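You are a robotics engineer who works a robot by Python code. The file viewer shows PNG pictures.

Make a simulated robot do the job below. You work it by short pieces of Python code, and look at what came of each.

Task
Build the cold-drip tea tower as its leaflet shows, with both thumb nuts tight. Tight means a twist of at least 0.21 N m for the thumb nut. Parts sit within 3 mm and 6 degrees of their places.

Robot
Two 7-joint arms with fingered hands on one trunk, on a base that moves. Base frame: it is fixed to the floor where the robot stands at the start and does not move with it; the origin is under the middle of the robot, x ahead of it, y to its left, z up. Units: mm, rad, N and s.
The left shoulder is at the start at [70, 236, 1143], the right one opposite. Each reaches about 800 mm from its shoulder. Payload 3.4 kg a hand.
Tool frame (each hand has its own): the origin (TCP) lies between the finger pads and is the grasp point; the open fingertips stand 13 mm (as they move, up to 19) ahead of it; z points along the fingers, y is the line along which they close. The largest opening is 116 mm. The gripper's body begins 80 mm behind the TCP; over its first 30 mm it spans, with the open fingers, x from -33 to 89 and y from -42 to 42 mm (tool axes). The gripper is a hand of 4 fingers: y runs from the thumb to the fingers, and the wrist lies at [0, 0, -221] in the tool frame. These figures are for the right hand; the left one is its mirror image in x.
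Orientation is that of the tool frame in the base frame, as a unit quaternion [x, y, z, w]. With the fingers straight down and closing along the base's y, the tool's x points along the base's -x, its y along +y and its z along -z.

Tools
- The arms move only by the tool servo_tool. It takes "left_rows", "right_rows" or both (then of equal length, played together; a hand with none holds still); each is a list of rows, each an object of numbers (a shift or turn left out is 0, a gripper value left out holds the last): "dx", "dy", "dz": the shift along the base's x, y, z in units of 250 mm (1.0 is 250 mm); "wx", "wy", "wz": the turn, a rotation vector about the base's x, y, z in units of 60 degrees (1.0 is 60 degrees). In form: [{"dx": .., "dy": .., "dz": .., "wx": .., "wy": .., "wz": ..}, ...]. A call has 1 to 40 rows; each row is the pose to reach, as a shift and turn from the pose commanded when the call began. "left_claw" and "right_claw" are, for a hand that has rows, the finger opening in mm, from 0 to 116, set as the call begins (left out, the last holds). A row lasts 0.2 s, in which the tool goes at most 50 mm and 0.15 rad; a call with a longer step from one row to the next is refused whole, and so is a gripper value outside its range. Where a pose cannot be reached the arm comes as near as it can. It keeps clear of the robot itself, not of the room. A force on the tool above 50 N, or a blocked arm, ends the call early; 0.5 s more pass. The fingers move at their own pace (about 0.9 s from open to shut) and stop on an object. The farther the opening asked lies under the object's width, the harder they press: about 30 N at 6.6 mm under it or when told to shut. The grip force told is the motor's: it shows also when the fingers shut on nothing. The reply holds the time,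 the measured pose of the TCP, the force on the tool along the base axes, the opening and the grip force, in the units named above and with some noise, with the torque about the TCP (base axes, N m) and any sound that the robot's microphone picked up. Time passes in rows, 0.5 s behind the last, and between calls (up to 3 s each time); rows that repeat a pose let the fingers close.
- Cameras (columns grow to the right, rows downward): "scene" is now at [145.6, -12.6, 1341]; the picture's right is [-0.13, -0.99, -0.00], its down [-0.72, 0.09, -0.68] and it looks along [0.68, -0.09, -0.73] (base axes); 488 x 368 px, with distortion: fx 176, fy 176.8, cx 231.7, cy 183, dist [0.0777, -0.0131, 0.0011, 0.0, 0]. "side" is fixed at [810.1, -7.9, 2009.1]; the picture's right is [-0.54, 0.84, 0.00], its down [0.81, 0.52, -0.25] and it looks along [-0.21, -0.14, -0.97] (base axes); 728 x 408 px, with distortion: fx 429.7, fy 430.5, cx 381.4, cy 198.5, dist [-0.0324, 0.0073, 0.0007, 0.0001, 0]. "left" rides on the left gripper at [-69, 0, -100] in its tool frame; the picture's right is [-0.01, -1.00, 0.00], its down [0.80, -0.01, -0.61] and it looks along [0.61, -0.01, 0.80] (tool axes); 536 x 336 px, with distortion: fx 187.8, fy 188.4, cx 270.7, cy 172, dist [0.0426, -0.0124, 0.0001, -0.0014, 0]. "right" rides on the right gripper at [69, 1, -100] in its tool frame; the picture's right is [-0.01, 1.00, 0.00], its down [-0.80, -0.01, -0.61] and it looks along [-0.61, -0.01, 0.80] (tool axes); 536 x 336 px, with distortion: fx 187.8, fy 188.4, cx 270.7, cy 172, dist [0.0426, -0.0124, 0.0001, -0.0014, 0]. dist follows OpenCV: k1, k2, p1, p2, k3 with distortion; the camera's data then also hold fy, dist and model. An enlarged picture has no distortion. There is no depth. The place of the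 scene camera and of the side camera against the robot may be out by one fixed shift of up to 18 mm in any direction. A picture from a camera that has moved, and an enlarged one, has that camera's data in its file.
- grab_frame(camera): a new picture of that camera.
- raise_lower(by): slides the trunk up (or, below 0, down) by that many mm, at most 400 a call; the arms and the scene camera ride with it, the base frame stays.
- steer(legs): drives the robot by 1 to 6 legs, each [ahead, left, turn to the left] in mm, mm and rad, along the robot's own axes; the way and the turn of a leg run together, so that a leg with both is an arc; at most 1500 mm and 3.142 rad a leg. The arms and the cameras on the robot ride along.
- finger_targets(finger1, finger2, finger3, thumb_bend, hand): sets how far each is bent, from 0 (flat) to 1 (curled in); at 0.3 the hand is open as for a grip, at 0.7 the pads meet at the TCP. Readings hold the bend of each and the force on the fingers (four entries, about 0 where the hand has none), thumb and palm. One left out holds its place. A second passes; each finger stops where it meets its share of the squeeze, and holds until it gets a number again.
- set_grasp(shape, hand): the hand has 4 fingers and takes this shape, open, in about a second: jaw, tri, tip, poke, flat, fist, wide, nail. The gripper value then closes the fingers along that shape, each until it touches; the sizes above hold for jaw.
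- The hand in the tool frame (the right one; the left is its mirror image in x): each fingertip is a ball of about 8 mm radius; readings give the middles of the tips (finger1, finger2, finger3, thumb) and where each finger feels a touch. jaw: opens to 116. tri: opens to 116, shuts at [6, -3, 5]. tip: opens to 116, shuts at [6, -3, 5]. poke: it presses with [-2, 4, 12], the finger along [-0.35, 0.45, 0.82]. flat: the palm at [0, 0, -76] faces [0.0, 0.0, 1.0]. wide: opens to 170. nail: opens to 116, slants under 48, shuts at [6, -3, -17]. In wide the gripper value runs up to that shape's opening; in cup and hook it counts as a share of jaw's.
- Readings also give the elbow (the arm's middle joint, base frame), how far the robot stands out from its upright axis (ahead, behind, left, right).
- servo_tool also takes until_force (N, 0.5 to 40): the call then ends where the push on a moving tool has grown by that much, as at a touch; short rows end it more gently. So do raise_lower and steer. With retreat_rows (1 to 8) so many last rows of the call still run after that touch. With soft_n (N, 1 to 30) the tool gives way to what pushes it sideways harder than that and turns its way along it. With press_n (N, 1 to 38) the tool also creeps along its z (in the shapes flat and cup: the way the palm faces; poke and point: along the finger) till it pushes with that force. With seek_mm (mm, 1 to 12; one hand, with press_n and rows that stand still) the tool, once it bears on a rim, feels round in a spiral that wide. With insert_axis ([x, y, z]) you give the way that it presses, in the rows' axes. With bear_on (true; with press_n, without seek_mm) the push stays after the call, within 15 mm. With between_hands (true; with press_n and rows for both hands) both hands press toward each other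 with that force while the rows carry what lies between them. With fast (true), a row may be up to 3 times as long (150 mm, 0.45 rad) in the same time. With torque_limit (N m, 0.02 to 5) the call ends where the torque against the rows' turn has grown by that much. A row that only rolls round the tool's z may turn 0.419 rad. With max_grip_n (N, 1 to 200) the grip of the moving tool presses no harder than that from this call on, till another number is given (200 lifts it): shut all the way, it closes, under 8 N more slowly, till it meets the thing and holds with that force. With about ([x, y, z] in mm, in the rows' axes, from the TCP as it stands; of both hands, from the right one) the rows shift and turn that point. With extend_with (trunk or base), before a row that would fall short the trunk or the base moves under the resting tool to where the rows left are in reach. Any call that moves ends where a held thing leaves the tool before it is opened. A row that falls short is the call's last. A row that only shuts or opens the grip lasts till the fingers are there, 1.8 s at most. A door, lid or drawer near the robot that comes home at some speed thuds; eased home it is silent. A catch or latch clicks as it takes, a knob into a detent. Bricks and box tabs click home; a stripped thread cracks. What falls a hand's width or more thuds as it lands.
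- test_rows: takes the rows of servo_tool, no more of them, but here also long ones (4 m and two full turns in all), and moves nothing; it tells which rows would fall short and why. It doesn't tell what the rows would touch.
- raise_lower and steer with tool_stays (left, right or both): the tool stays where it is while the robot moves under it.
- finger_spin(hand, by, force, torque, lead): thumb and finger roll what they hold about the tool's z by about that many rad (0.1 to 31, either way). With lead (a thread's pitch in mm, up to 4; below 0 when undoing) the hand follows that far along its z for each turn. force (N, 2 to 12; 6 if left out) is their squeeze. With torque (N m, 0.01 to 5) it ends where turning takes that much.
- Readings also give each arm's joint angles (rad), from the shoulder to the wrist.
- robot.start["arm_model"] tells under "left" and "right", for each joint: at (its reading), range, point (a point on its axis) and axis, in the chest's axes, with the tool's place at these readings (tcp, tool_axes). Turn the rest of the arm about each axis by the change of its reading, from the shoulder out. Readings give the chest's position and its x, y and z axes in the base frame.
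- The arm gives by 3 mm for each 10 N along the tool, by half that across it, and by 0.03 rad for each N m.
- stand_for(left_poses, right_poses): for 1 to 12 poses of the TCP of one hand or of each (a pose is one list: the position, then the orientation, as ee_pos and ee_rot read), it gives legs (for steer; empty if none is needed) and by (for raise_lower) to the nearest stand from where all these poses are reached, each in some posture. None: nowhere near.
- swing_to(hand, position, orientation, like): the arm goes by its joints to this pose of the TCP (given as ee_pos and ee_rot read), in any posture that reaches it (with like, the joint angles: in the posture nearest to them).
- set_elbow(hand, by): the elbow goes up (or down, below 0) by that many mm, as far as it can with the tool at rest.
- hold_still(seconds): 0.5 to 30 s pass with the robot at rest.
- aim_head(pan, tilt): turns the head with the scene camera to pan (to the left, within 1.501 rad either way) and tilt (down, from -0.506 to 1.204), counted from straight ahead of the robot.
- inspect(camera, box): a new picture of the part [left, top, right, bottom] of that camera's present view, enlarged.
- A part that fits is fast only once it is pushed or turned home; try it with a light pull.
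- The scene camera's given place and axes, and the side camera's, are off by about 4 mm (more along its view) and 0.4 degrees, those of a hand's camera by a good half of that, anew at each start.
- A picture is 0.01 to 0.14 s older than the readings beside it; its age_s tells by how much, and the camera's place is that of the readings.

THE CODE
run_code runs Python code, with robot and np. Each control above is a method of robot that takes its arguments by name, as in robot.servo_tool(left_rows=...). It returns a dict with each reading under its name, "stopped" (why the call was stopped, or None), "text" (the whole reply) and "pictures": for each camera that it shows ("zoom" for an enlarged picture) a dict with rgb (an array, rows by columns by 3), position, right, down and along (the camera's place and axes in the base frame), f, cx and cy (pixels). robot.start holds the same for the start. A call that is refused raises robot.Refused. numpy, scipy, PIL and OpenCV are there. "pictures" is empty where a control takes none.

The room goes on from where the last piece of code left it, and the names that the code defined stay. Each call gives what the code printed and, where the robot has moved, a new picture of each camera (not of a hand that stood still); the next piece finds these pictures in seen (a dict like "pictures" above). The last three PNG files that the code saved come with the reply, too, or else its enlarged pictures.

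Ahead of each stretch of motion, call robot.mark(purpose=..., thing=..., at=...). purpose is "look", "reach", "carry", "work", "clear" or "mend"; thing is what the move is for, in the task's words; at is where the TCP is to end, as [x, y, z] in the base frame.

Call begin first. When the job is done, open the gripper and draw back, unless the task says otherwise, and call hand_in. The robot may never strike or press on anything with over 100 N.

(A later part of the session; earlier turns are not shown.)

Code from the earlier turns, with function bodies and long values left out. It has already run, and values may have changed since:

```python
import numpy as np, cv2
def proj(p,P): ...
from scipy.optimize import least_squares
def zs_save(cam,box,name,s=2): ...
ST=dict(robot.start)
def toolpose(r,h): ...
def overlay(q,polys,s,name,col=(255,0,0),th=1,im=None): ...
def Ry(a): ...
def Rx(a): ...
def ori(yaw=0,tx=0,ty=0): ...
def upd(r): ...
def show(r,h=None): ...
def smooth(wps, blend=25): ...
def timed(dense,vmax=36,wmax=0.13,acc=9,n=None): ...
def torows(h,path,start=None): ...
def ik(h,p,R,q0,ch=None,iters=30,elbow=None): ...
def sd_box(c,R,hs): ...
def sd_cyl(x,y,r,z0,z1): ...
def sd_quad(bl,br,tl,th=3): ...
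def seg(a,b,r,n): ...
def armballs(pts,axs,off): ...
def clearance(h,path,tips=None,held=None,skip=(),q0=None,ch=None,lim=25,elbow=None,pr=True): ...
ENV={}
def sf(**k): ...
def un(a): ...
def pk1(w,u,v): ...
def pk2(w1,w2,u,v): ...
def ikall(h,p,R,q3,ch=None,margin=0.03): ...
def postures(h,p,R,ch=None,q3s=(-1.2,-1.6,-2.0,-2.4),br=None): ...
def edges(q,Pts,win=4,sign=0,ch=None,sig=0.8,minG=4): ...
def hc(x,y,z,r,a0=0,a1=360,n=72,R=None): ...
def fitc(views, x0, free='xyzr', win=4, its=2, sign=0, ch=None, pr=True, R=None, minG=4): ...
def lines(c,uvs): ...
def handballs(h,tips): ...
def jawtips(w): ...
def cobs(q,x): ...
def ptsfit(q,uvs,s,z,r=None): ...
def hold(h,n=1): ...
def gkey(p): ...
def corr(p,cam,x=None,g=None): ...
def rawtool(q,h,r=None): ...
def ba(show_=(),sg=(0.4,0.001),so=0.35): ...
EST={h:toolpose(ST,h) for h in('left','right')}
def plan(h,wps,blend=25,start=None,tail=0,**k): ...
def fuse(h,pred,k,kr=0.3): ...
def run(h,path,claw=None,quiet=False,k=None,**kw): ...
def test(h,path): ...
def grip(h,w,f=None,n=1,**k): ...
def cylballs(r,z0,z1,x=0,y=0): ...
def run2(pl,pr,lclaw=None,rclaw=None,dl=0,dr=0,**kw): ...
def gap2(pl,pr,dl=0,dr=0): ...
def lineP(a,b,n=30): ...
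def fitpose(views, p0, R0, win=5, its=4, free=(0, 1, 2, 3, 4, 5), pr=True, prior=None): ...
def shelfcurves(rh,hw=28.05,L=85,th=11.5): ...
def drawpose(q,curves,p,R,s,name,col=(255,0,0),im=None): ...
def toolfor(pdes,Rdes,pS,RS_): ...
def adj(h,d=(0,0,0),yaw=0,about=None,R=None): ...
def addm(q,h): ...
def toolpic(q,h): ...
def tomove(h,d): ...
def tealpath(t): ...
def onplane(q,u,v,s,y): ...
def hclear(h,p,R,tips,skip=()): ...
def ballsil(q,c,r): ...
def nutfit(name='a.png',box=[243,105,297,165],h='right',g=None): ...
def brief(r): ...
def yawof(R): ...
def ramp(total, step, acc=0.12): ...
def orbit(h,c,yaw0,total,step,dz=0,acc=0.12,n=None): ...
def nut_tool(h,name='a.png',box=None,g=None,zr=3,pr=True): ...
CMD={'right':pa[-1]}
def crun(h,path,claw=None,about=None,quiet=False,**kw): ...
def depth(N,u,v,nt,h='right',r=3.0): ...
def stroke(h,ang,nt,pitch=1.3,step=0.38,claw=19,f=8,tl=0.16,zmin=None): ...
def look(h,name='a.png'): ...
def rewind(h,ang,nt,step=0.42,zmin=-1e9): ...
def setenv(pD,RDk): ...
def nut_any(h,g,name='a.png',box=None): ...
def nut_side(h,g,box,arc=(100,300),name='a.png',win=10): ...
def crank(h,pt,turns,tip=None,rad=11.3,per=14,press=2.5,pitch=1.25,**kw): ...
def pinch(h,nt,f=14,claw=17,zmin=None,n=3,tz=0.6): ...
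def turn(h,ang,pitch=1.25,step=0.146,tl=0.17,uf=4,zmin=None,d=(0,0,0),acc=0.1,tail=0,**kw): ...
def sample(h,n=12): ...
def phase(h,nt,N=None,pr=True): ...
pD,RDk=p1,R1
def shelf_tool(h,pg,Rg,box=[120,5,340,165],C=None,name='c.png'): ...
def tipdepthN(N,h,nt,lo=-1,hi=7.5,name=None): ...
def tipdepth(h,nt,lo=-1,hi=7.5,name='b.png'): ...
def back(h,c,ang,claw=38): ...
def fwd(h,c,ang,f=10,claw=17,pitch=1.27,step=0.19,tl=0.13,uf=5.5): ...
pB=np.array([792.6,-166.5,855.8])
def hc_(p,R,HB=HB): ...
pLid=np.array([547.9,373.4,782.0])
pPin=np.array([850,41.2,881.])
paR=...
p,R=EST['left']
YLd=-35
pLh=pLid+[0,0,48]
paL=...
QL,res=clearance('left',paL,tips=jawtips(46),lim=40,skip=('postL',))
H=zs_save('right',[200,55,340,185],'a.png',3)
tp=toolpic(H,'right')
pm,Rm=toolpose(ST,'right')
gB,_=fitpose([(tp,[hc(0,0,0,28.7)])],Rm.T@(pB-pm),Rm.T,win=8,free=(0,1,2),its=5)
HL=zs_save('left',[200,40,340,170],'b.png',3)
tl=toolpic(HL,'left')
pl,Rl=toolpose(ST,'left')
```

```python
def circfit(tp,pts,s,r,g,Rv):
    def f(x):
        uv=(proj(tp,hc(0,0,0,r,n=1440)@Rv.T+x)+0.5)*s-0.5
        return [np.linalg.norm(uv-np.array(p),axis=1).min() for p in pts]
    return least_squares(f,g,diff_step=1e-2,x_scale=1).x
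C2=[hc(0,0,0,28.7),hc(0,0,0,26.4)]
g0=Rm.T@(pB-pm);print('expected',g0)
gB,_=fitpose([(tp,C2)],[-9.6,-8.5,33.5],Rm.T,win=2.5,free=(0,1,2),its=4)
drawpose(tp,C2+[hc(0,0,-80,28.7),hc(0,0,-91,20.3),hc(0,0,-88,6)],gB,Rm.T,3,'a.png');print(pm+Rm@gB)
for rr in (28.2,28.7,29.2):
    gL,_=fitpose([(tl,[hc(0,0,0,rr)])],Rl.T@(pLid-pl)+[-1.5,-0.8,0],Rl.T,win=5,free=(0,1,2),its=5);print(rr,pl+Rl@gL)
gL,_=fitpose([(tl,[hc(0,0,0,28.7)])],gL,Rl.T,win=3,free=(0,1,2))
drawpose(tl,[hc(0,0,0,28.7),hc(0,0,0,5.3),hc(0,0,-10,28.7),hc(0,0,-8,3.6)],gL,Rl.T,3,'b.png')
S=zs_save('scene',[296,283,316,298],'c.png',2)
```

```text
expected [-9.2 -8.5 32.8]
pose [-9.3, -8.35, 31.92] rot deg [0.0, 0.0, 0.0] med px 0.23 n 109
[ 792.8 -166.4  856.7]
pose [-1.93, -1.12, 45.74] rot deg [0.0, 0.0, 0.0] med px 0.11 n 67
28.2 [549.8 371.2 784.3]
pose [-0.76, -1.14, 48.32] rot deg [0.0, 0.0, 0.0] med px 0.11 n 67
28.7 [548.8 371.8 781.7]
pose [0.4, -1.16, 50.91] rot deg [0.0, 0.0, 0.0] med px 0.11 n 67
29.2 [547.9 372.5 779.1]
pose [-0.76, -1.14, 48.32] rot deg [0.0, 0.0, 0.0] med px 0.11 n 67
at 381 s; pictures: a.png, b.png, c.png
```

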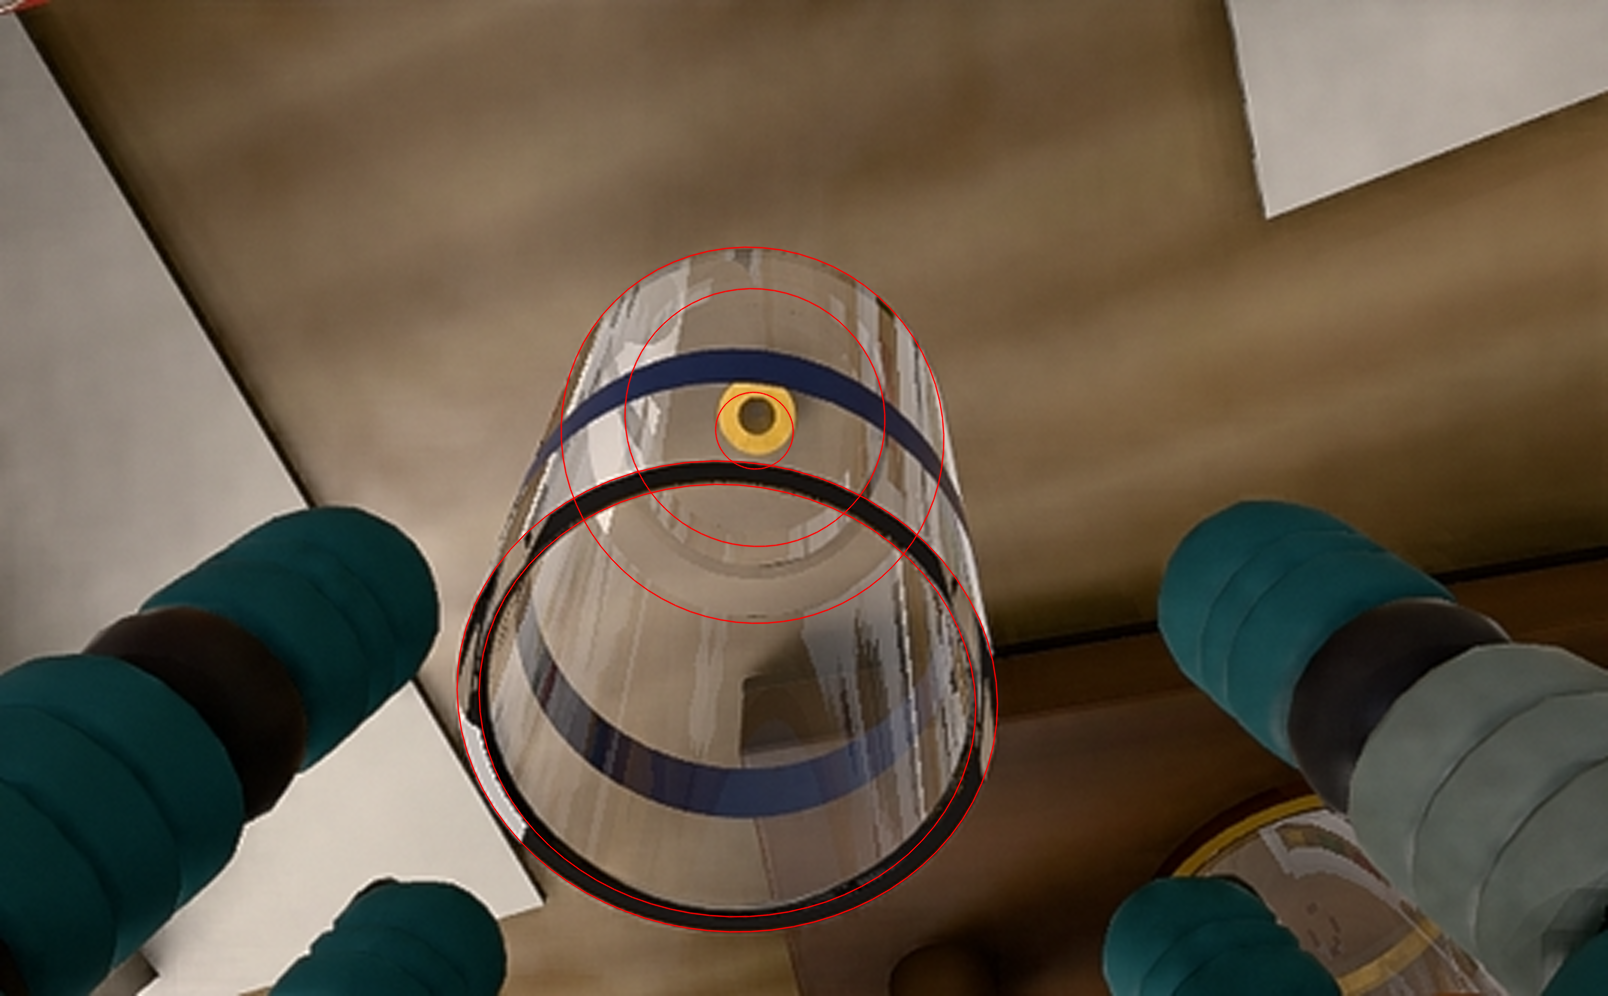

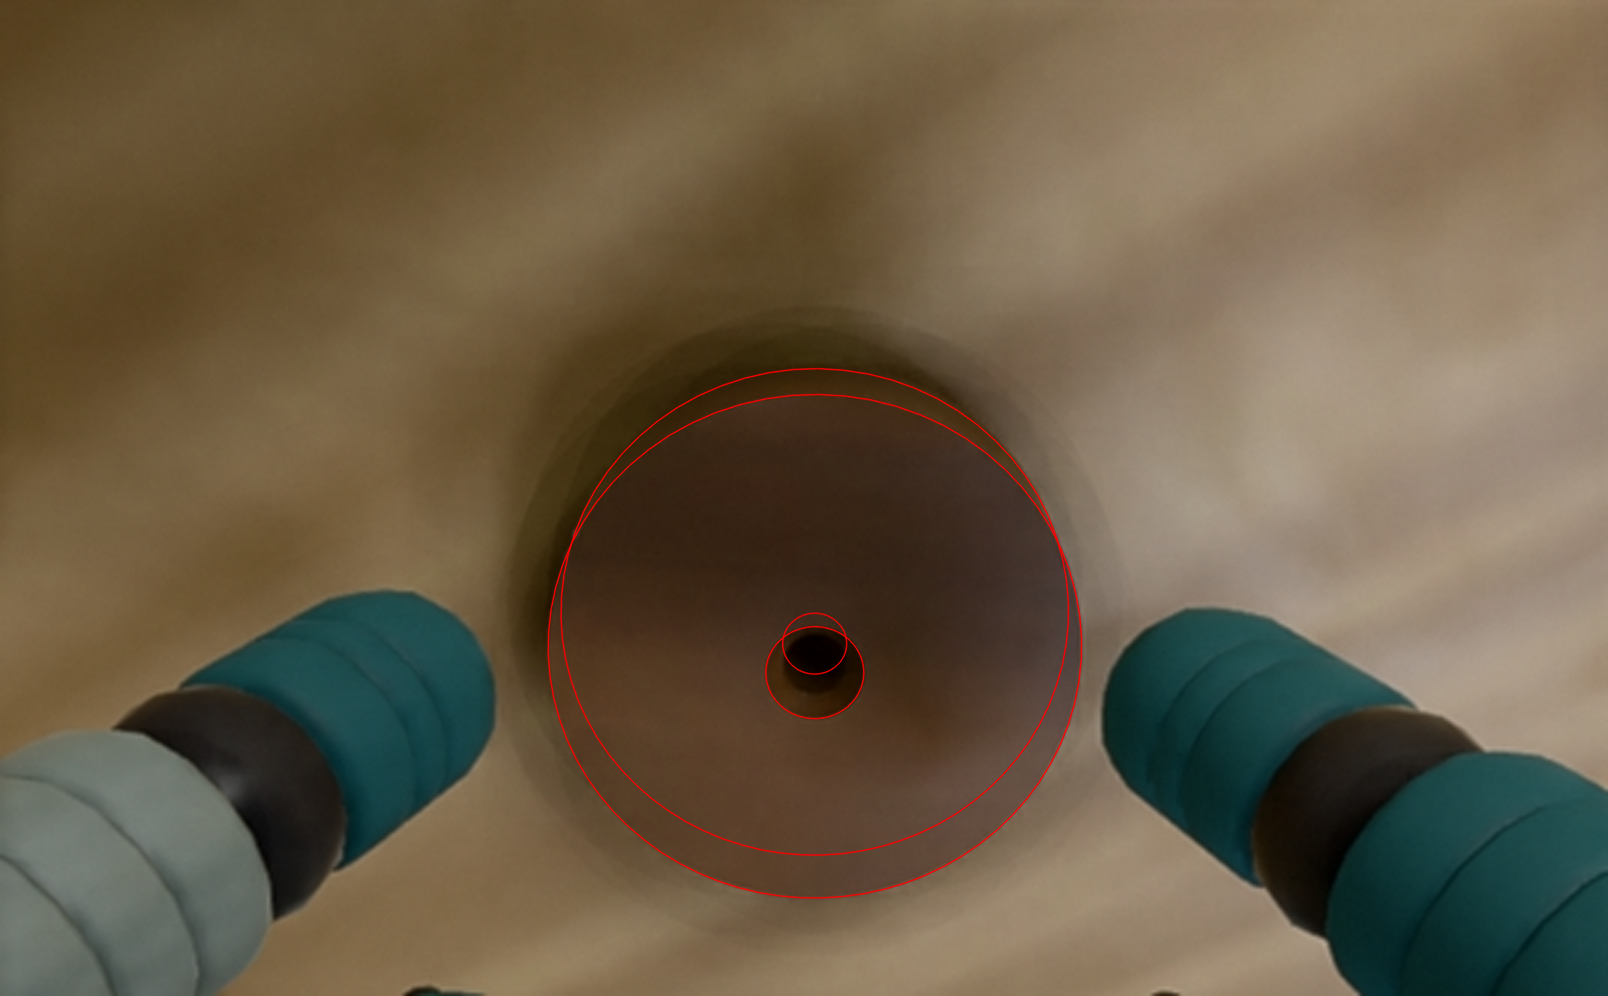

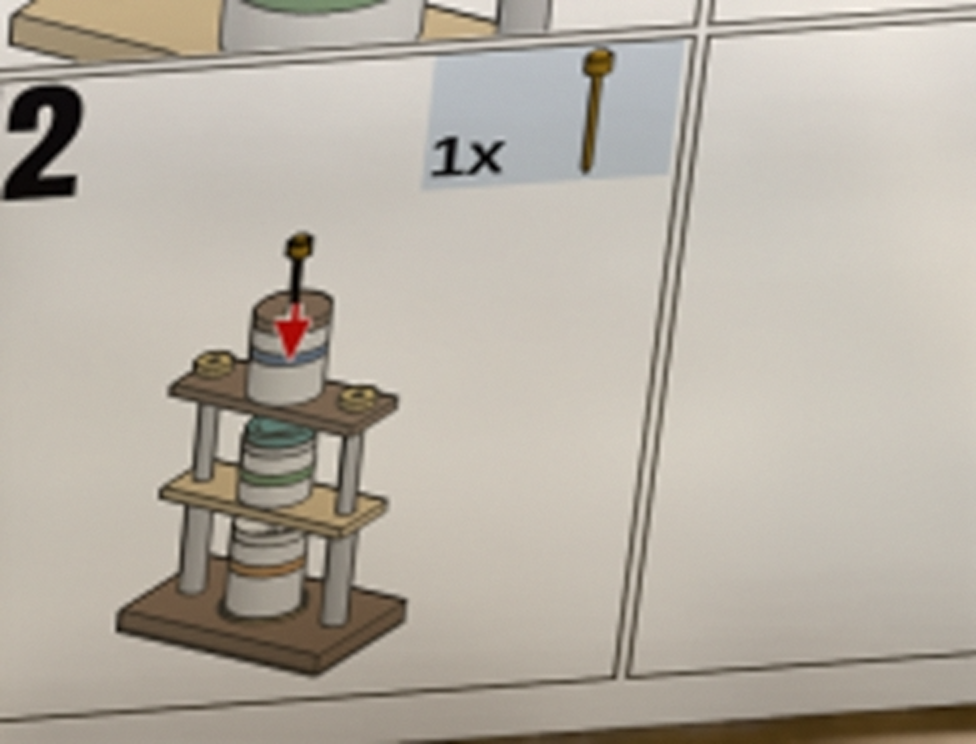

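```python
pr_,Rr=EST['right'];pl_,Rl_=EST['left']
cBw=pr_+Rr@gB;cLw=pl_+Rl_@gL
RgR=ori(-28);pgR=cBw-[0,0,12];RgL=ori(YLd);pgL=cLw+[0,0,0.3]
dR=pgR-pr_;dL=pgL-pl_
fr=[(0.3,0.06),(0.75,0.16),(1,0.32),(1,0.55),(1,0.78),(1,0.94),(1,1),(1,1)]
paR=[(pr_+dR*[f,f,g],ori(-23-5*g)) for f,g in fr];paL=[(pl_+dL*[f,f,g],RgL) for f,g in fr]
clearance('right',paR,tips=jawtips(58),lim=30,skip=('table',))
robot.mark(purpose='reach',thing='blue-band glass (right hand) and lid (left hand)',at=pgR.round(0).tolist())
r=run2(paL,paR,lclaw=60,until_force=6)
H=zs_save('right',[200,75,340,205],'a.png',3);tp=toolpic(H,'right');pm,Rm=toolpose(ST,'right')
gB,_=fitpose([(tp,C2)],[0,0,-12],Rm.T,win=3,free=(0,1,2),its=5);drawpose(tp,C2+[hc(0,0,-80,28.7),hc(0,0,-91,20.3)],gB,Rm.T,3,'a.png')
HL=zs_save('left',[200,85,340,215],'b.png',3);tl=toolpic(HL,'left');pl,Rl=toolpose(ST,'left')
CLd=[hc(0,0,0,28.7),hc(0,0,0,5.3)]
gL,_=fitpose([(tl,CLd)],[0,0,0.3],Rl.T,win=6,free=(0,1,2),its=5);drawpose(tl,CLd+[hc(0,0,-10,28.7)],gL,Rl.T,3,'b.png')
```

```text
rows 8 ik err 0.0 q end [0.98, 0.46, -1.64, 1.65, 1.0, -1.31, 0.21] elbow [ 689.9 -438.3 1159.6]
   [(3.0, 'fingers', 'blue', 4), (13.5, 'stub', 'dark', 1), (17.4, 'fingers', 'leafT', 1), (24.5, 'palm', 'leafT', 3), (28.5, 'forearm', 'leafT', 6), (29.1, 'cam', 'rbottle', 7), (29.7, 'stub', 'light', 7)]
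t 383.6 stopped: None
left [549.7 372.7 782.7] yaw -35.5 zaxis [0.005, -0.004, -1.0] F [1.5, 0.1, 1.4] T [0.03, 0.02, 0.03] w 58.8 gf 0.1 jaw
   tips [[-18.8, 38.1, 4.8], [18.6, 36.8, 4.8], [19.2, -36.7, 4.9], [-18.4, -38.1, 3.6]] ff [0.0, 0.0, 0.0, 0.1, 0.0, 0.0] bend [0.5, 0.5, 0.5, 0.49]
   q [1.347, 1.742, -2.58, 1.847, -2.152, 0.405, -1.721] elbow [440.5, 398.7, 1289.4]
right [ 791.8 -165.5  845.5] yaw -27.7 zaxis [0.002, -0.0, -1.0] F [-0.3, -0.2, 0.3] T [-0.05, 0.01, 0.0] w 57.5 gf 0.0 tip
   tips [[19.1, 37.8, 4.4], [-19.3, 37.1, 4.6], [-19.2, -37.0, 4.8], [19.5, -36.8, 4.6]] ff [0.0, 0.0, 0.0, 0.1, 0.0, 0.0] bend [0.5, 0.5, 0.5, 0.5]
   q [0.977, 0.454, -1.637, 1.66, 0.993, -1.312, 0.213] elbow [690.1, -441.0, 1158.8]
  > left joints allow a turn about the tool's z of: [1.396, -4.712]
  > right joints allow a turn about the tool's z of: [3.665, -3.316]
  chest [408.2, -107.3, 1304.7] base [405.7, -108.7, 0.001]
  est [549.  372.3 782.3] [ 792.4 -166.4  844.7]
pose [-0.2, -0.6, -11.32] rot deg [0.0, 0.0, 0.0] med px 0.52 n 116
pose [1.45, -0.48, 0.47] rot deg [0.0, 0.0, 0.0] med px 0.09 n 133
at 384 s; pictures: scene, right, left, side, a.png, b.png
```

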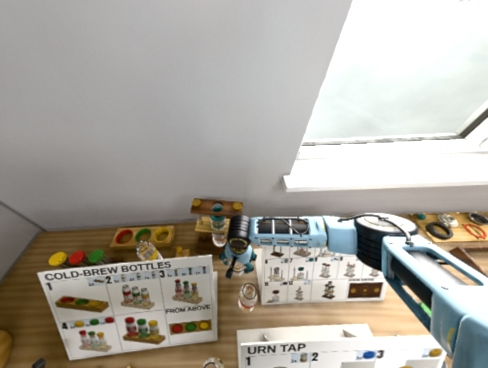

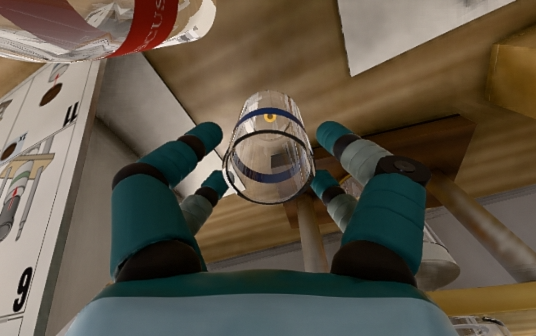

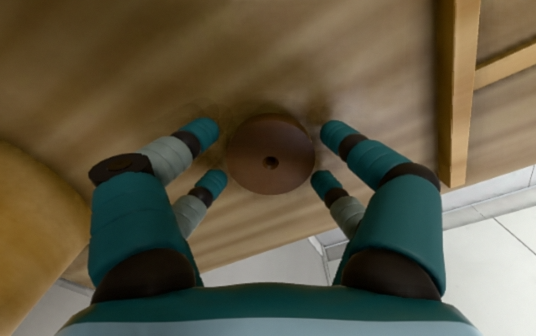

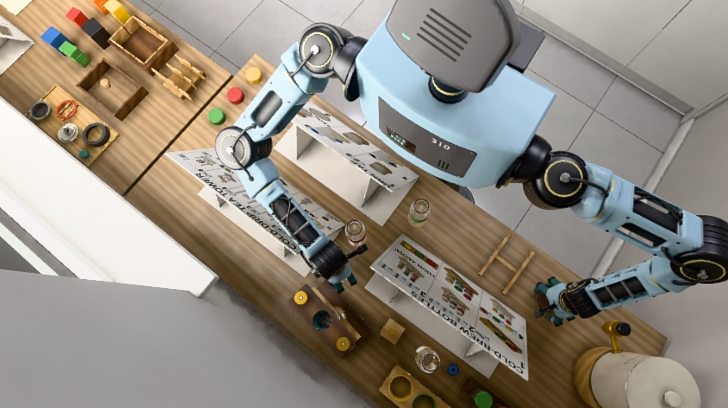

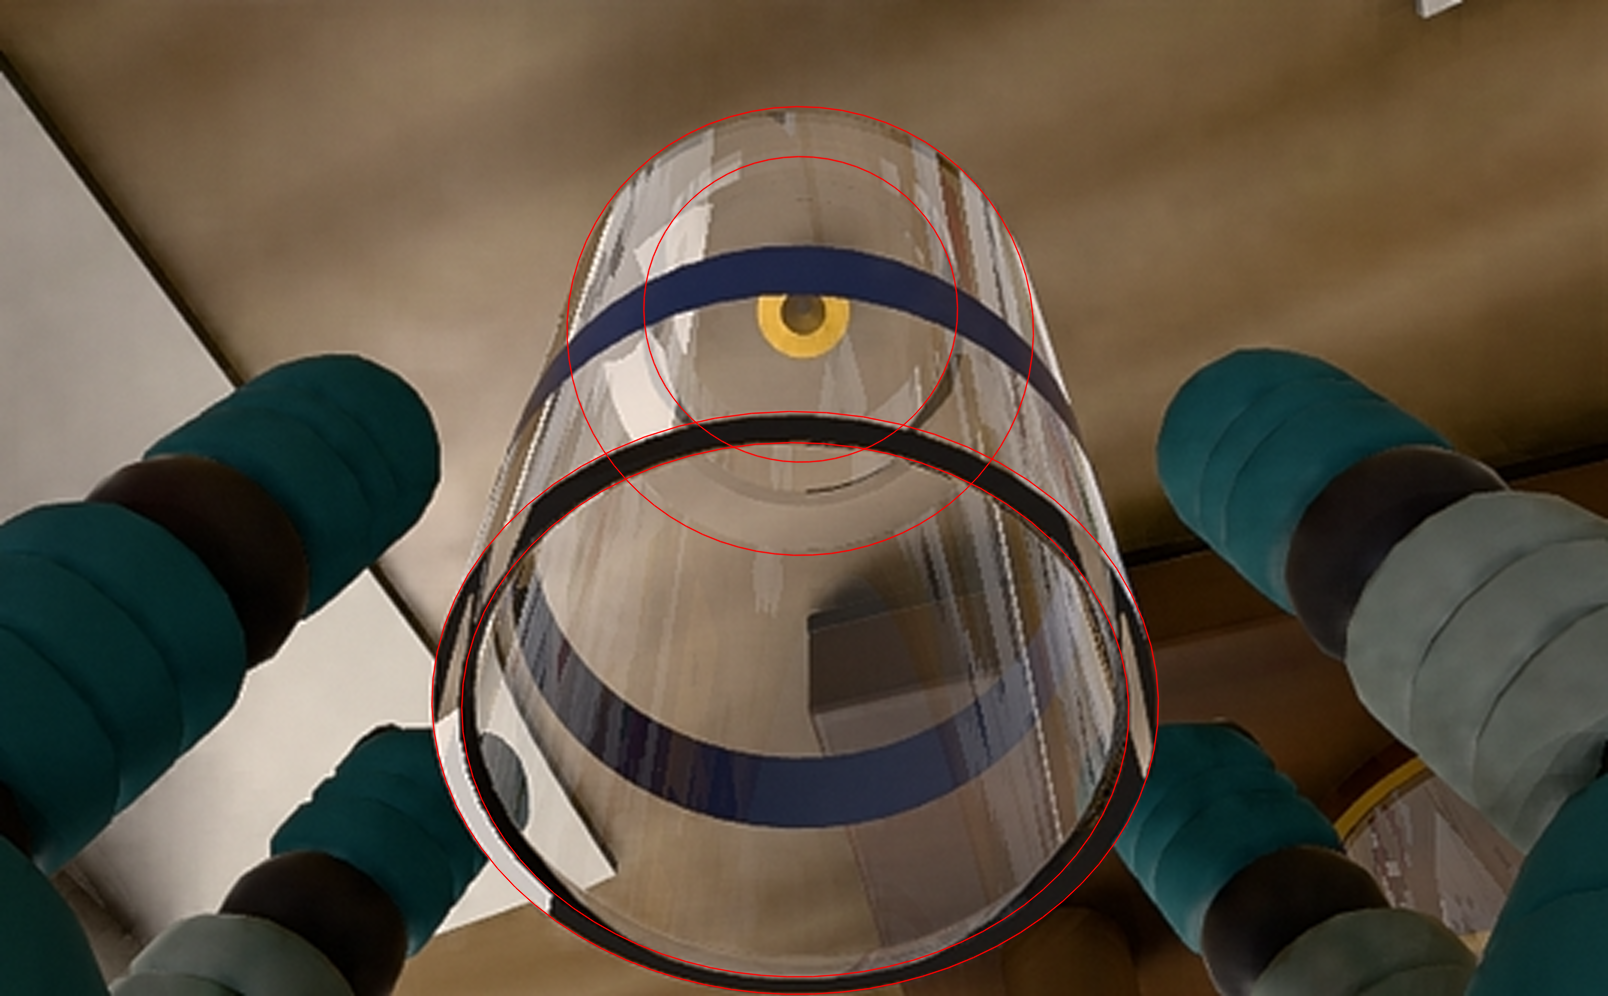

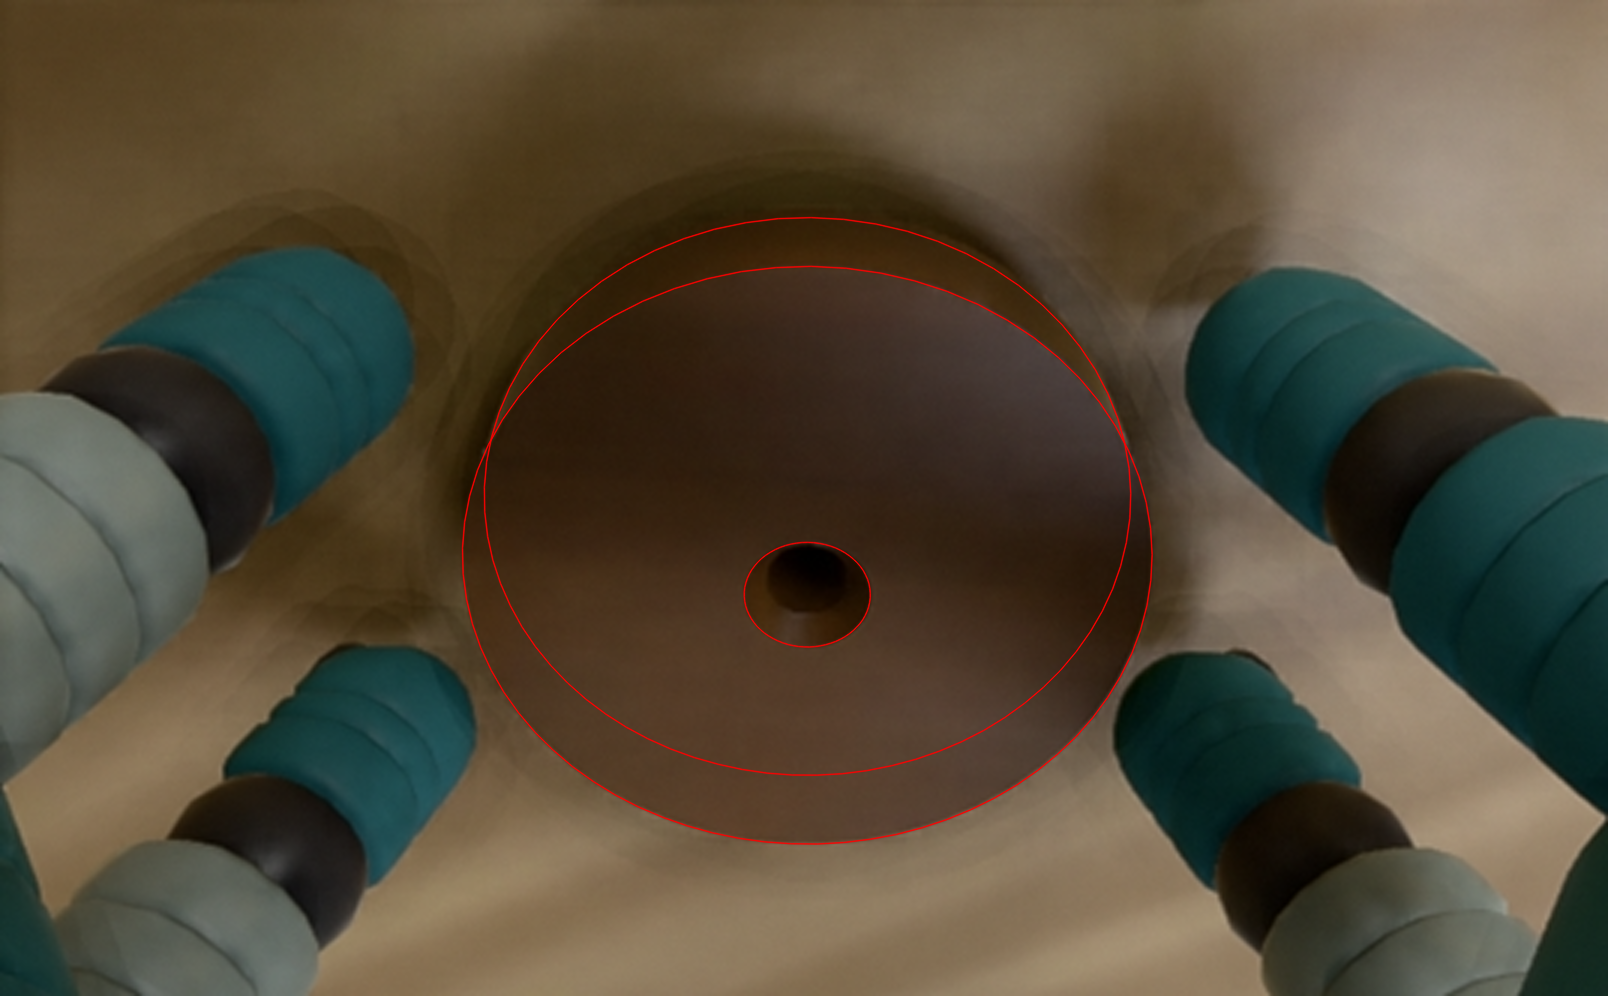

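```python
pl_,Rl_=EST['left']
r=run2([(pl_+Rl_@[0.8,-0.5,0],Rl_)]*5,[EST['right']]*5,lclaw=25,rclaw=25,max_grip_n=12)
print(r.get('left_touch'),r.get('right_touch'))
def glass_tool(name='a.png',g=[0,0,-11.5]):
    H=zs_save('right',[200,78,340,208],name,3);tp=toolpic(H,'right');pm,Rm=toolpose(ST,'right')
    gB,_=fitpose([(tp,C2)],g,Rm.T,win=3,free=(0,1,2),its=5);drawpose(tp,C2+[hc(0,0,-80,28.7),hc(0,0,-91,20.3),hc(0,0,-88,6)],gB,Rm.T,3,name);return gB,tp
def lid_tool(name='b.png',g=[0,0,0]):
    HL=zs_save('left',[200,85,340,215],name,3);tl=toolpic(HL,'left')
    gL,RL_=fitpose([(tl,CLd)],g,np.diag([1.,-1,-1]),win=6,free=(0,1,2,3,4),its=5);drawpose(tl,CLd+[hc(0,0,-10,28.7)],gL,RL_,3,name);return gL,RL_
gB,tpB0=glass_tool();gL,RLt=lid_tool()
```

```text
t 385.4 stopped: None
left [548.6 371.4 781.8] yaw -35.6 zaxis [0.003, -0.003, -1.0] F [0.2, -0.6, 0.2] T [0.01, -0.01, 0.01] w 41.2 gf 12.6 jaw
   tips [[-18.9, 27.8, 4.1], [18.5, 28.9, 3.9], [19.4, -28.1, 5.9], [-19.7, -26.9, 4.3]] ff [11.1, 11.2, 10.6, 0.0, 10.2, 0.1] bend [0.56, 0.56, 0.56, 0.56]
   q [1.344, 1.744, -2.58, 1.847, -2.157, 0.403, -1.719] elbow [436.7, 398.6, 1286.4]
right [ 791.9 -165.6  845.2] yaw -27.7 zaxis [0.002, -0.0, -1.0] F [0.3, 0.1, 0.1] T [0.02, 0.02, 0.01] w 41.5 gf 11.7 tip
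   tips [[19.1, 28.2, 4.3], [-18.3, 28.6, 4.9], [-18.7, -29.6, 4.9], [18.3, -28.4, 3.7]] ff [10.4, 11.7, 11.8, 0.0, 9.1, 0.0] bend [0.56, 0.55, 0.56, 0.56]
   q [0.977, 0.454, -1.637, 1.66, 0.991, -1.312, 0.213] elbow [690.1, -441.0, 1158.8]
  > left joints allow a turn about the tool's z of: [1.396, -4.712]
  > right joints allow a turn about the tool's z of: [3.665, -3.316]
  chest [408.4, -107.3, 1304.7] base [405.7, -108.7, 0.001]
  est [548.3 371.9 782.1] [ 792.2 -166.   844.9]
[[-15.4, 24.1, 3.9], [16.4, 23.3, 4.5], [14.9, -24.2, 5.3], [-15.9, -23.7, 4.2]] [[14.7, 23.0, 4.6], [-16.5, 23.5, 4.9], [-17.0, -23.6, 5.0], [15.1, -24.3, 4.4]]
pose [-1.05, -0.09, -11.26] rot deg [0.0, 0.0, 0.0] med px 0.46 n 109
pose [-0.67, 0.62, -0.28] rot deg [-0.23, -0.03, -0.0] med px 0.12 n 121
at 385 s; pictures: scene, right, left, side, a.png, b.png
```

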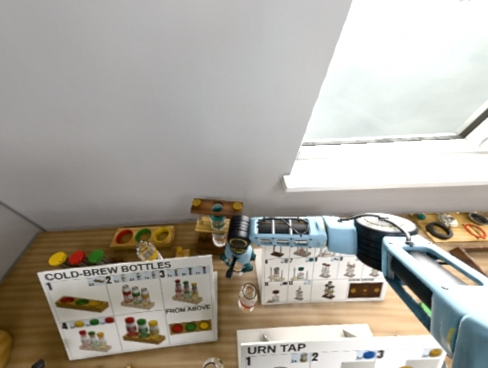

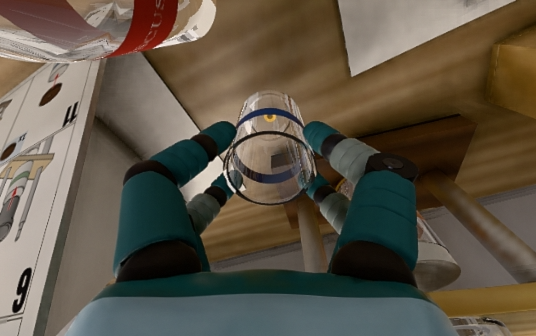

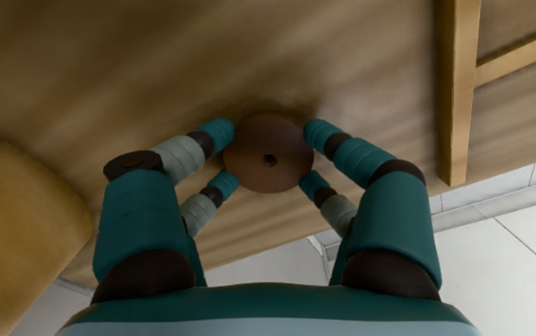

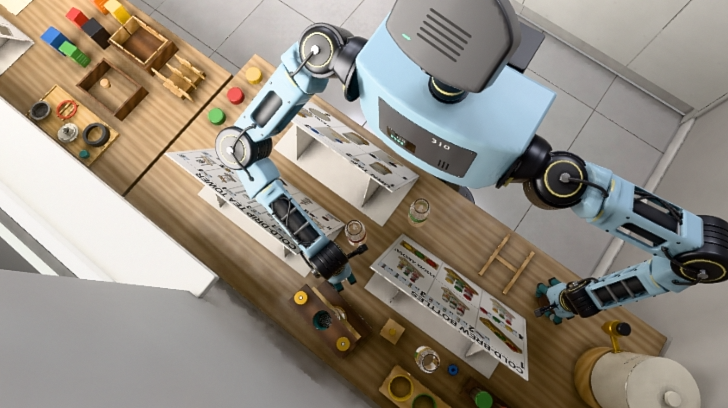

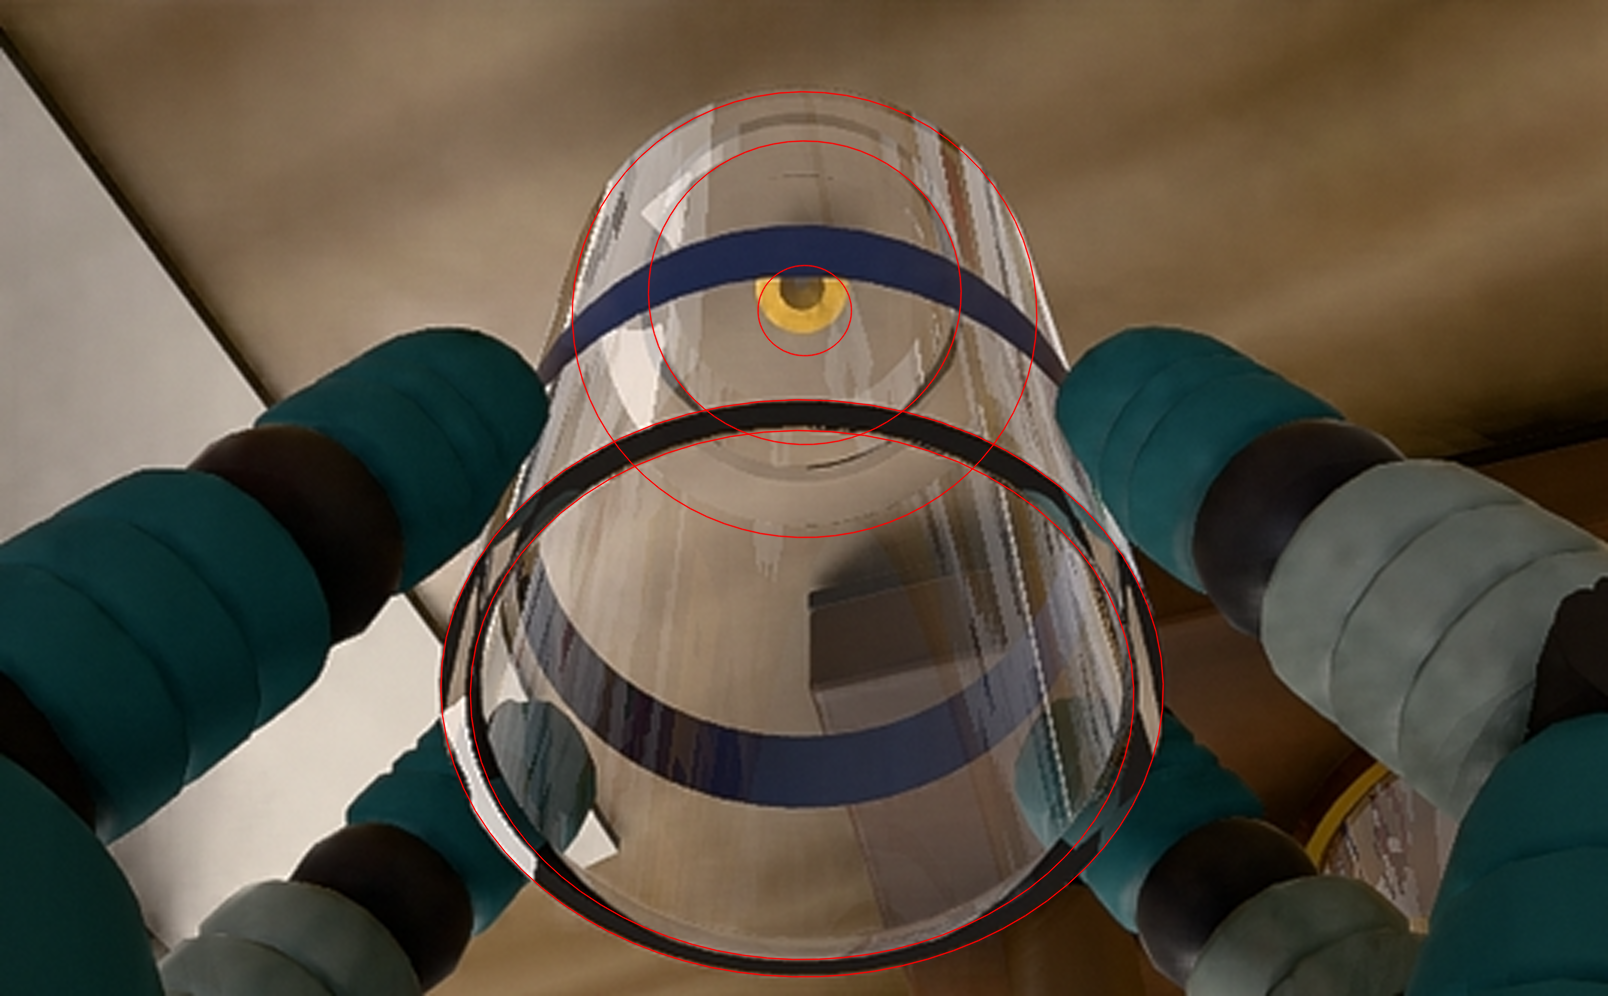

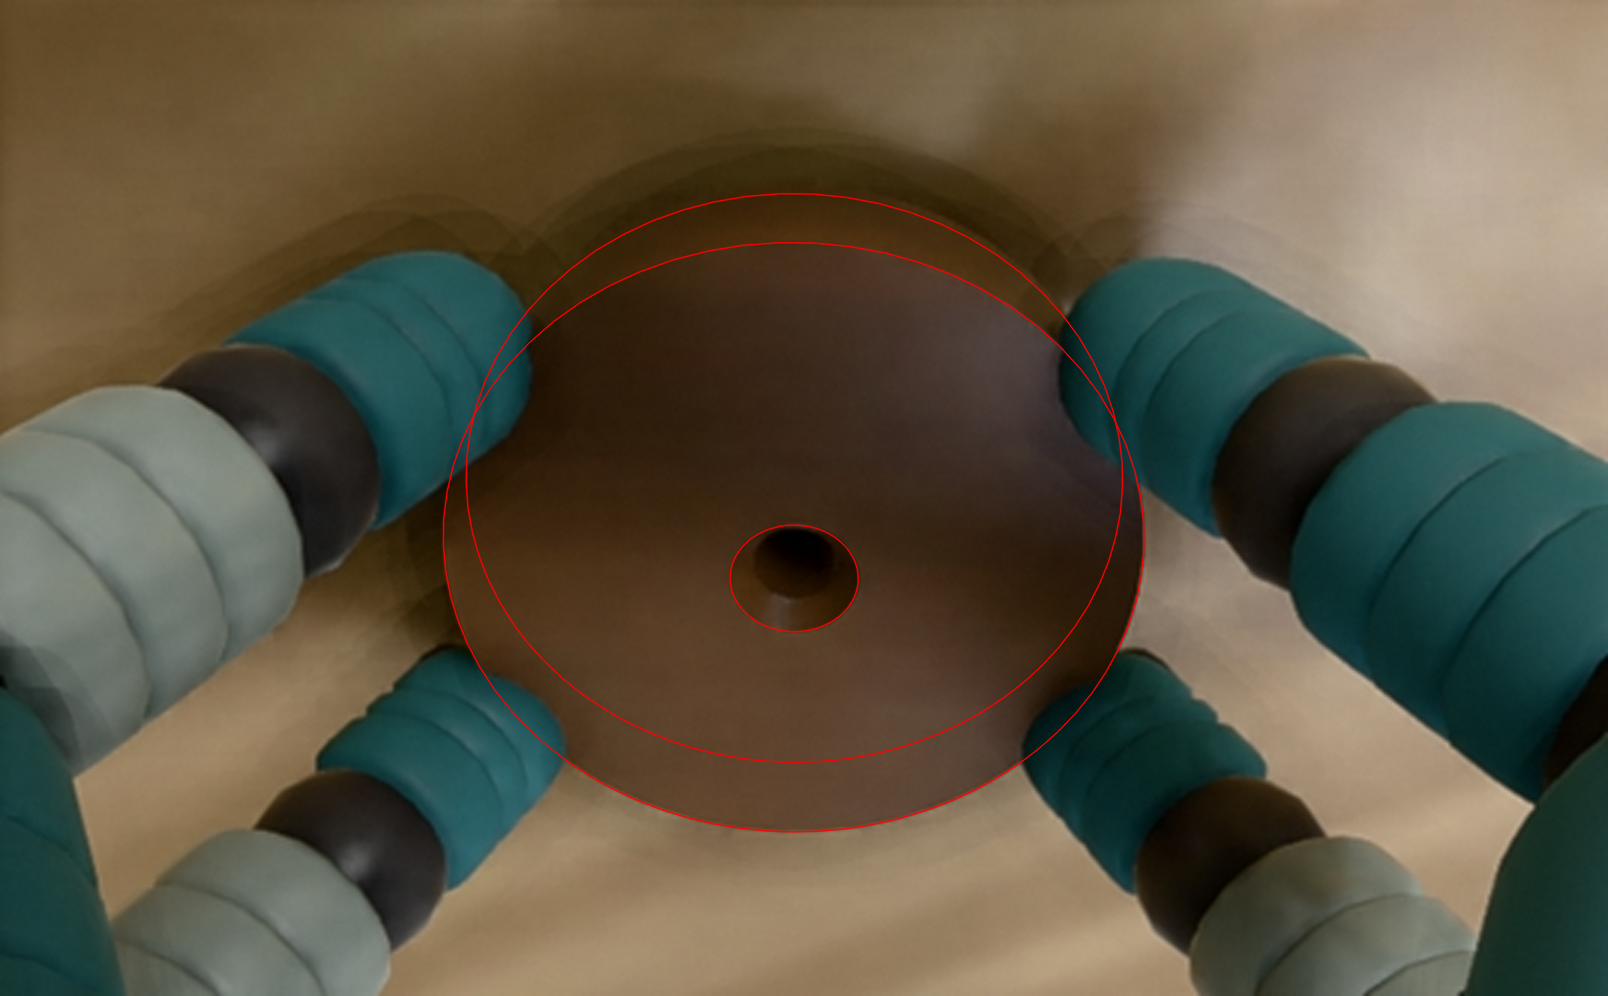

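```python
for n in ('blue','lid'): ENV.pop(n,None)
pD=np.array([909.0,-109.6,1028.5])
pr_,Rr=EST['right'];RB=ori(-15)
pHB=pD+[0,0,80.3+12]-RB@np.r_[gB[:2],0]
paR=plan('right',[(pr_+[0,0,14],Rr,8),(np.array([788,-157,885.]),ori(-24),15),(np.array([785,-151,915.]),ori(-23),15),(np.array([785,-151,945.]),ori(-26),15),(np.array([788,-154,1020.]),ori(-27),30),(np.array([795,-150,1140.]),ori(-22),35),(pHB+[-8,-3,16],RB,14),(pHB,RB)],vmax=32,acc=7,tail=1)
heldB=cylballs(28.7,-11.3,69,-1,0)+cylballs(20.3,69,80.3,-1,0)
QR,_=clearance('right',paR,tips=jawtips(42),held=heldB,lim=30,skip=('table',));print(np.round(np.array(QR)[::4],2));print(test('right',paR))
pl_,Rl_=EST['left']
paL=plan('left',[(pl_+[0,2,110],Rl_,40),(np.array([600,385,1015.]),ori(-30),60),(np.array([715,310,1110.]),ori(-15),80),(np.array([850,130,1150.]),ori(10))],vmax=36,acc=8,tail=1)
heldL=cylballs(28.7,0,18,-0.7,0.6)
QL,_=clearance('left',paL,tips=jawtips(42),held=heldL,lim=40,skip=('table',));print(np.round(np.array(QL)[::4],2));print(test('left',paL));gap2(paL,paR)
```

```text
rows 18 ik err 0.0 q end [1.47, 0.17, -1.32, 1.31, 1.42, -1.77, -0.2] elbow [ 748.8 -363.  1286.3]
   [(8.7, 'held', 'base', 0), (12.0, 'held', 'dark', 16), (17.1, 'stub', 'dark', 2), (23.1, 'fingers', 'leafT', 2), (24.9, 'palm', 'leafB', 4), (26.0, 'palm', 'leafT', 0), (27.4, 'fingers', 'leafB', 5), (27.4, 'held', 'nutR', 16), (27.6, 'held', 'nutLL', 16), (28.1, 'fingers', 'rbottle', 2), (29.7, 'cam', 'leafB', 2)]
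[[ 1.   0.5 -1.6  1.7  1.  -1.3  0.2]
 [ 1.1  0.5 -1.6  1.9  1.1 -1.5  0.3]
 [ 1.3  0.5 -1.4  2.   1.4 -1.7  0.3]
 [ 1.5  0.3 -1.3  1.6  1.5 -1.8  0. ]
 [ 1.5  0.2 -1.3  1.3  1.4 -1.8 -0.2]]
every row is in reach
rows 23 ik err 0.0 q end [1.42, 0.99, -1.19, 1.91, -1.56, 1.84, -0.49] elbow [ 648.   343.2 1289.6]
   []
[[ 1.3  1.8 -2.5  1.9 -2.1  0.4 -1.8]
 [ 1.2  2.2 -2.1  2.2 -1.9  0.8 -2.1]
 [ 1.2  2.3 -1.7  2.3 -1.6  1.2 -2. ]
 [ 1.3  1.9 -1.3  2.3 -1.5  1.5 -1.5]
 [ 1.4  1.4 -1.2  2.1 -1.5  1.8 -0.8]
 [ 1.4  1.  -1.2  1.9 -1.6  1.8 -0.5]]
every row is in reach
gap between arms 127 at row 21
at 385 s; pictures: scene, side
```

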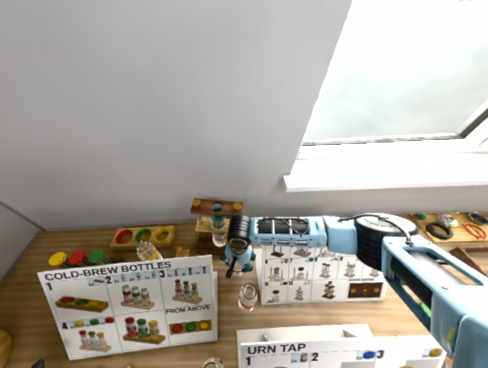

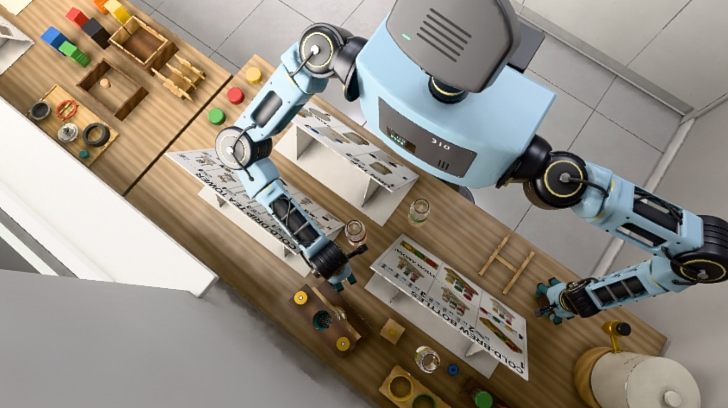

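```python
paR=plan('right',[(pr_+[0,0,14],Rr,8),(np.array([788,-157,885.]),ori(-24),15),(np.array([785,-151,915.]),ori(-23),15),(np.array([785,-151,945.]),ori(-26),15),(np.array([788,-154,1020.]),ori(-27),30),(np.array([795,-150,1142.]),ori(-22),35),(pHB+[-8,-3,16],RB,14),(pHB,RB)],vmax=26,acc=5,tail=1)
print(len(paR))
robot.mark(purpose='carry',thing='blue-band glass',at=pHB.round(0).tolist())
r=run2(paL,paR)
gB,tpB=glass_tool('a.png',gB);gL,RLt=lid_tool('x.png',gL)
S=zs_save('scene',[186,175,250,222],'b.png',2)
H=zs_save('right',[170,50,370,190],'c.png',3)
```

```text
22
t 391.4 stopped: None
left [ 849.9  131.7 1149.3] yaw 9.9 zaxis [-0.002, -0.0, -1.0] F [0.2, 0.0, -0.9] T [0.01, 0.01, 0.01] w 41.1 gf 12.3 jaw
   tips [[-18.9, 27.8, 4.1], [18.8, 28.6, 3.7], [18.6, -28.4, 4.0], [-19.7, -26.9, 4.3]] ff [11.1, 12.6, 11.6, 0.1, 12.4, 0.1] bend [0.56, 0.56, 0.56, 0.56]
   q [1.37, 1.0, -1.131, 1.943, -1.578, 1.862, -0.482] elbow [647.4, 342.9, 1284.1]
right [ 908.4 -109.5 1119.2] yaw -15.3 zaxis [-0.005, -0.005, -1.0] F [0.6, -0.4, -1.6] T [-0.01, -0.01, -0.04] w 41.5 gf 11.3 tip
   tips [[19.1, 28.2, 4.3], [-18.3, 28.6, 4.9], [-18.7, -29.6, 4.9], [18.5, -26.8, 3.7]] ff [9.9, 12.3, 12.7, 0.1, 10.5, 0.1] bend [0.56, 0.55, 0.55, 0.56]
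   q [1.55, 0.19, -1.426, 1.323, 1.517, -1.705, -0.178] elbow [749.7, -370.6, 1305.4]
  > left joints allow a turn about the tool's z of: [2.443, -3.491]
  > right joints allow a turn about the tool's z of: [3.142, -2.793]
  chest [411.4, -107.7, 1307.0] base [405.7, -108.7, 0.001]
  est [ 850.   130.9 1149.7] [ 908.2 -109.4 1120. ]
pose [-1.35, -0.24, -11.35] rot deg [0.0, 0.0, 0.0] med px 0.47 n 119
pose [-0.79, 0.69, -0.01] rot deg [-0.07, -0.02, 0.0] med px 0.05 n 126
at 391 s; pictures: scene, right, left, side, x.png, b.png, c.png
```

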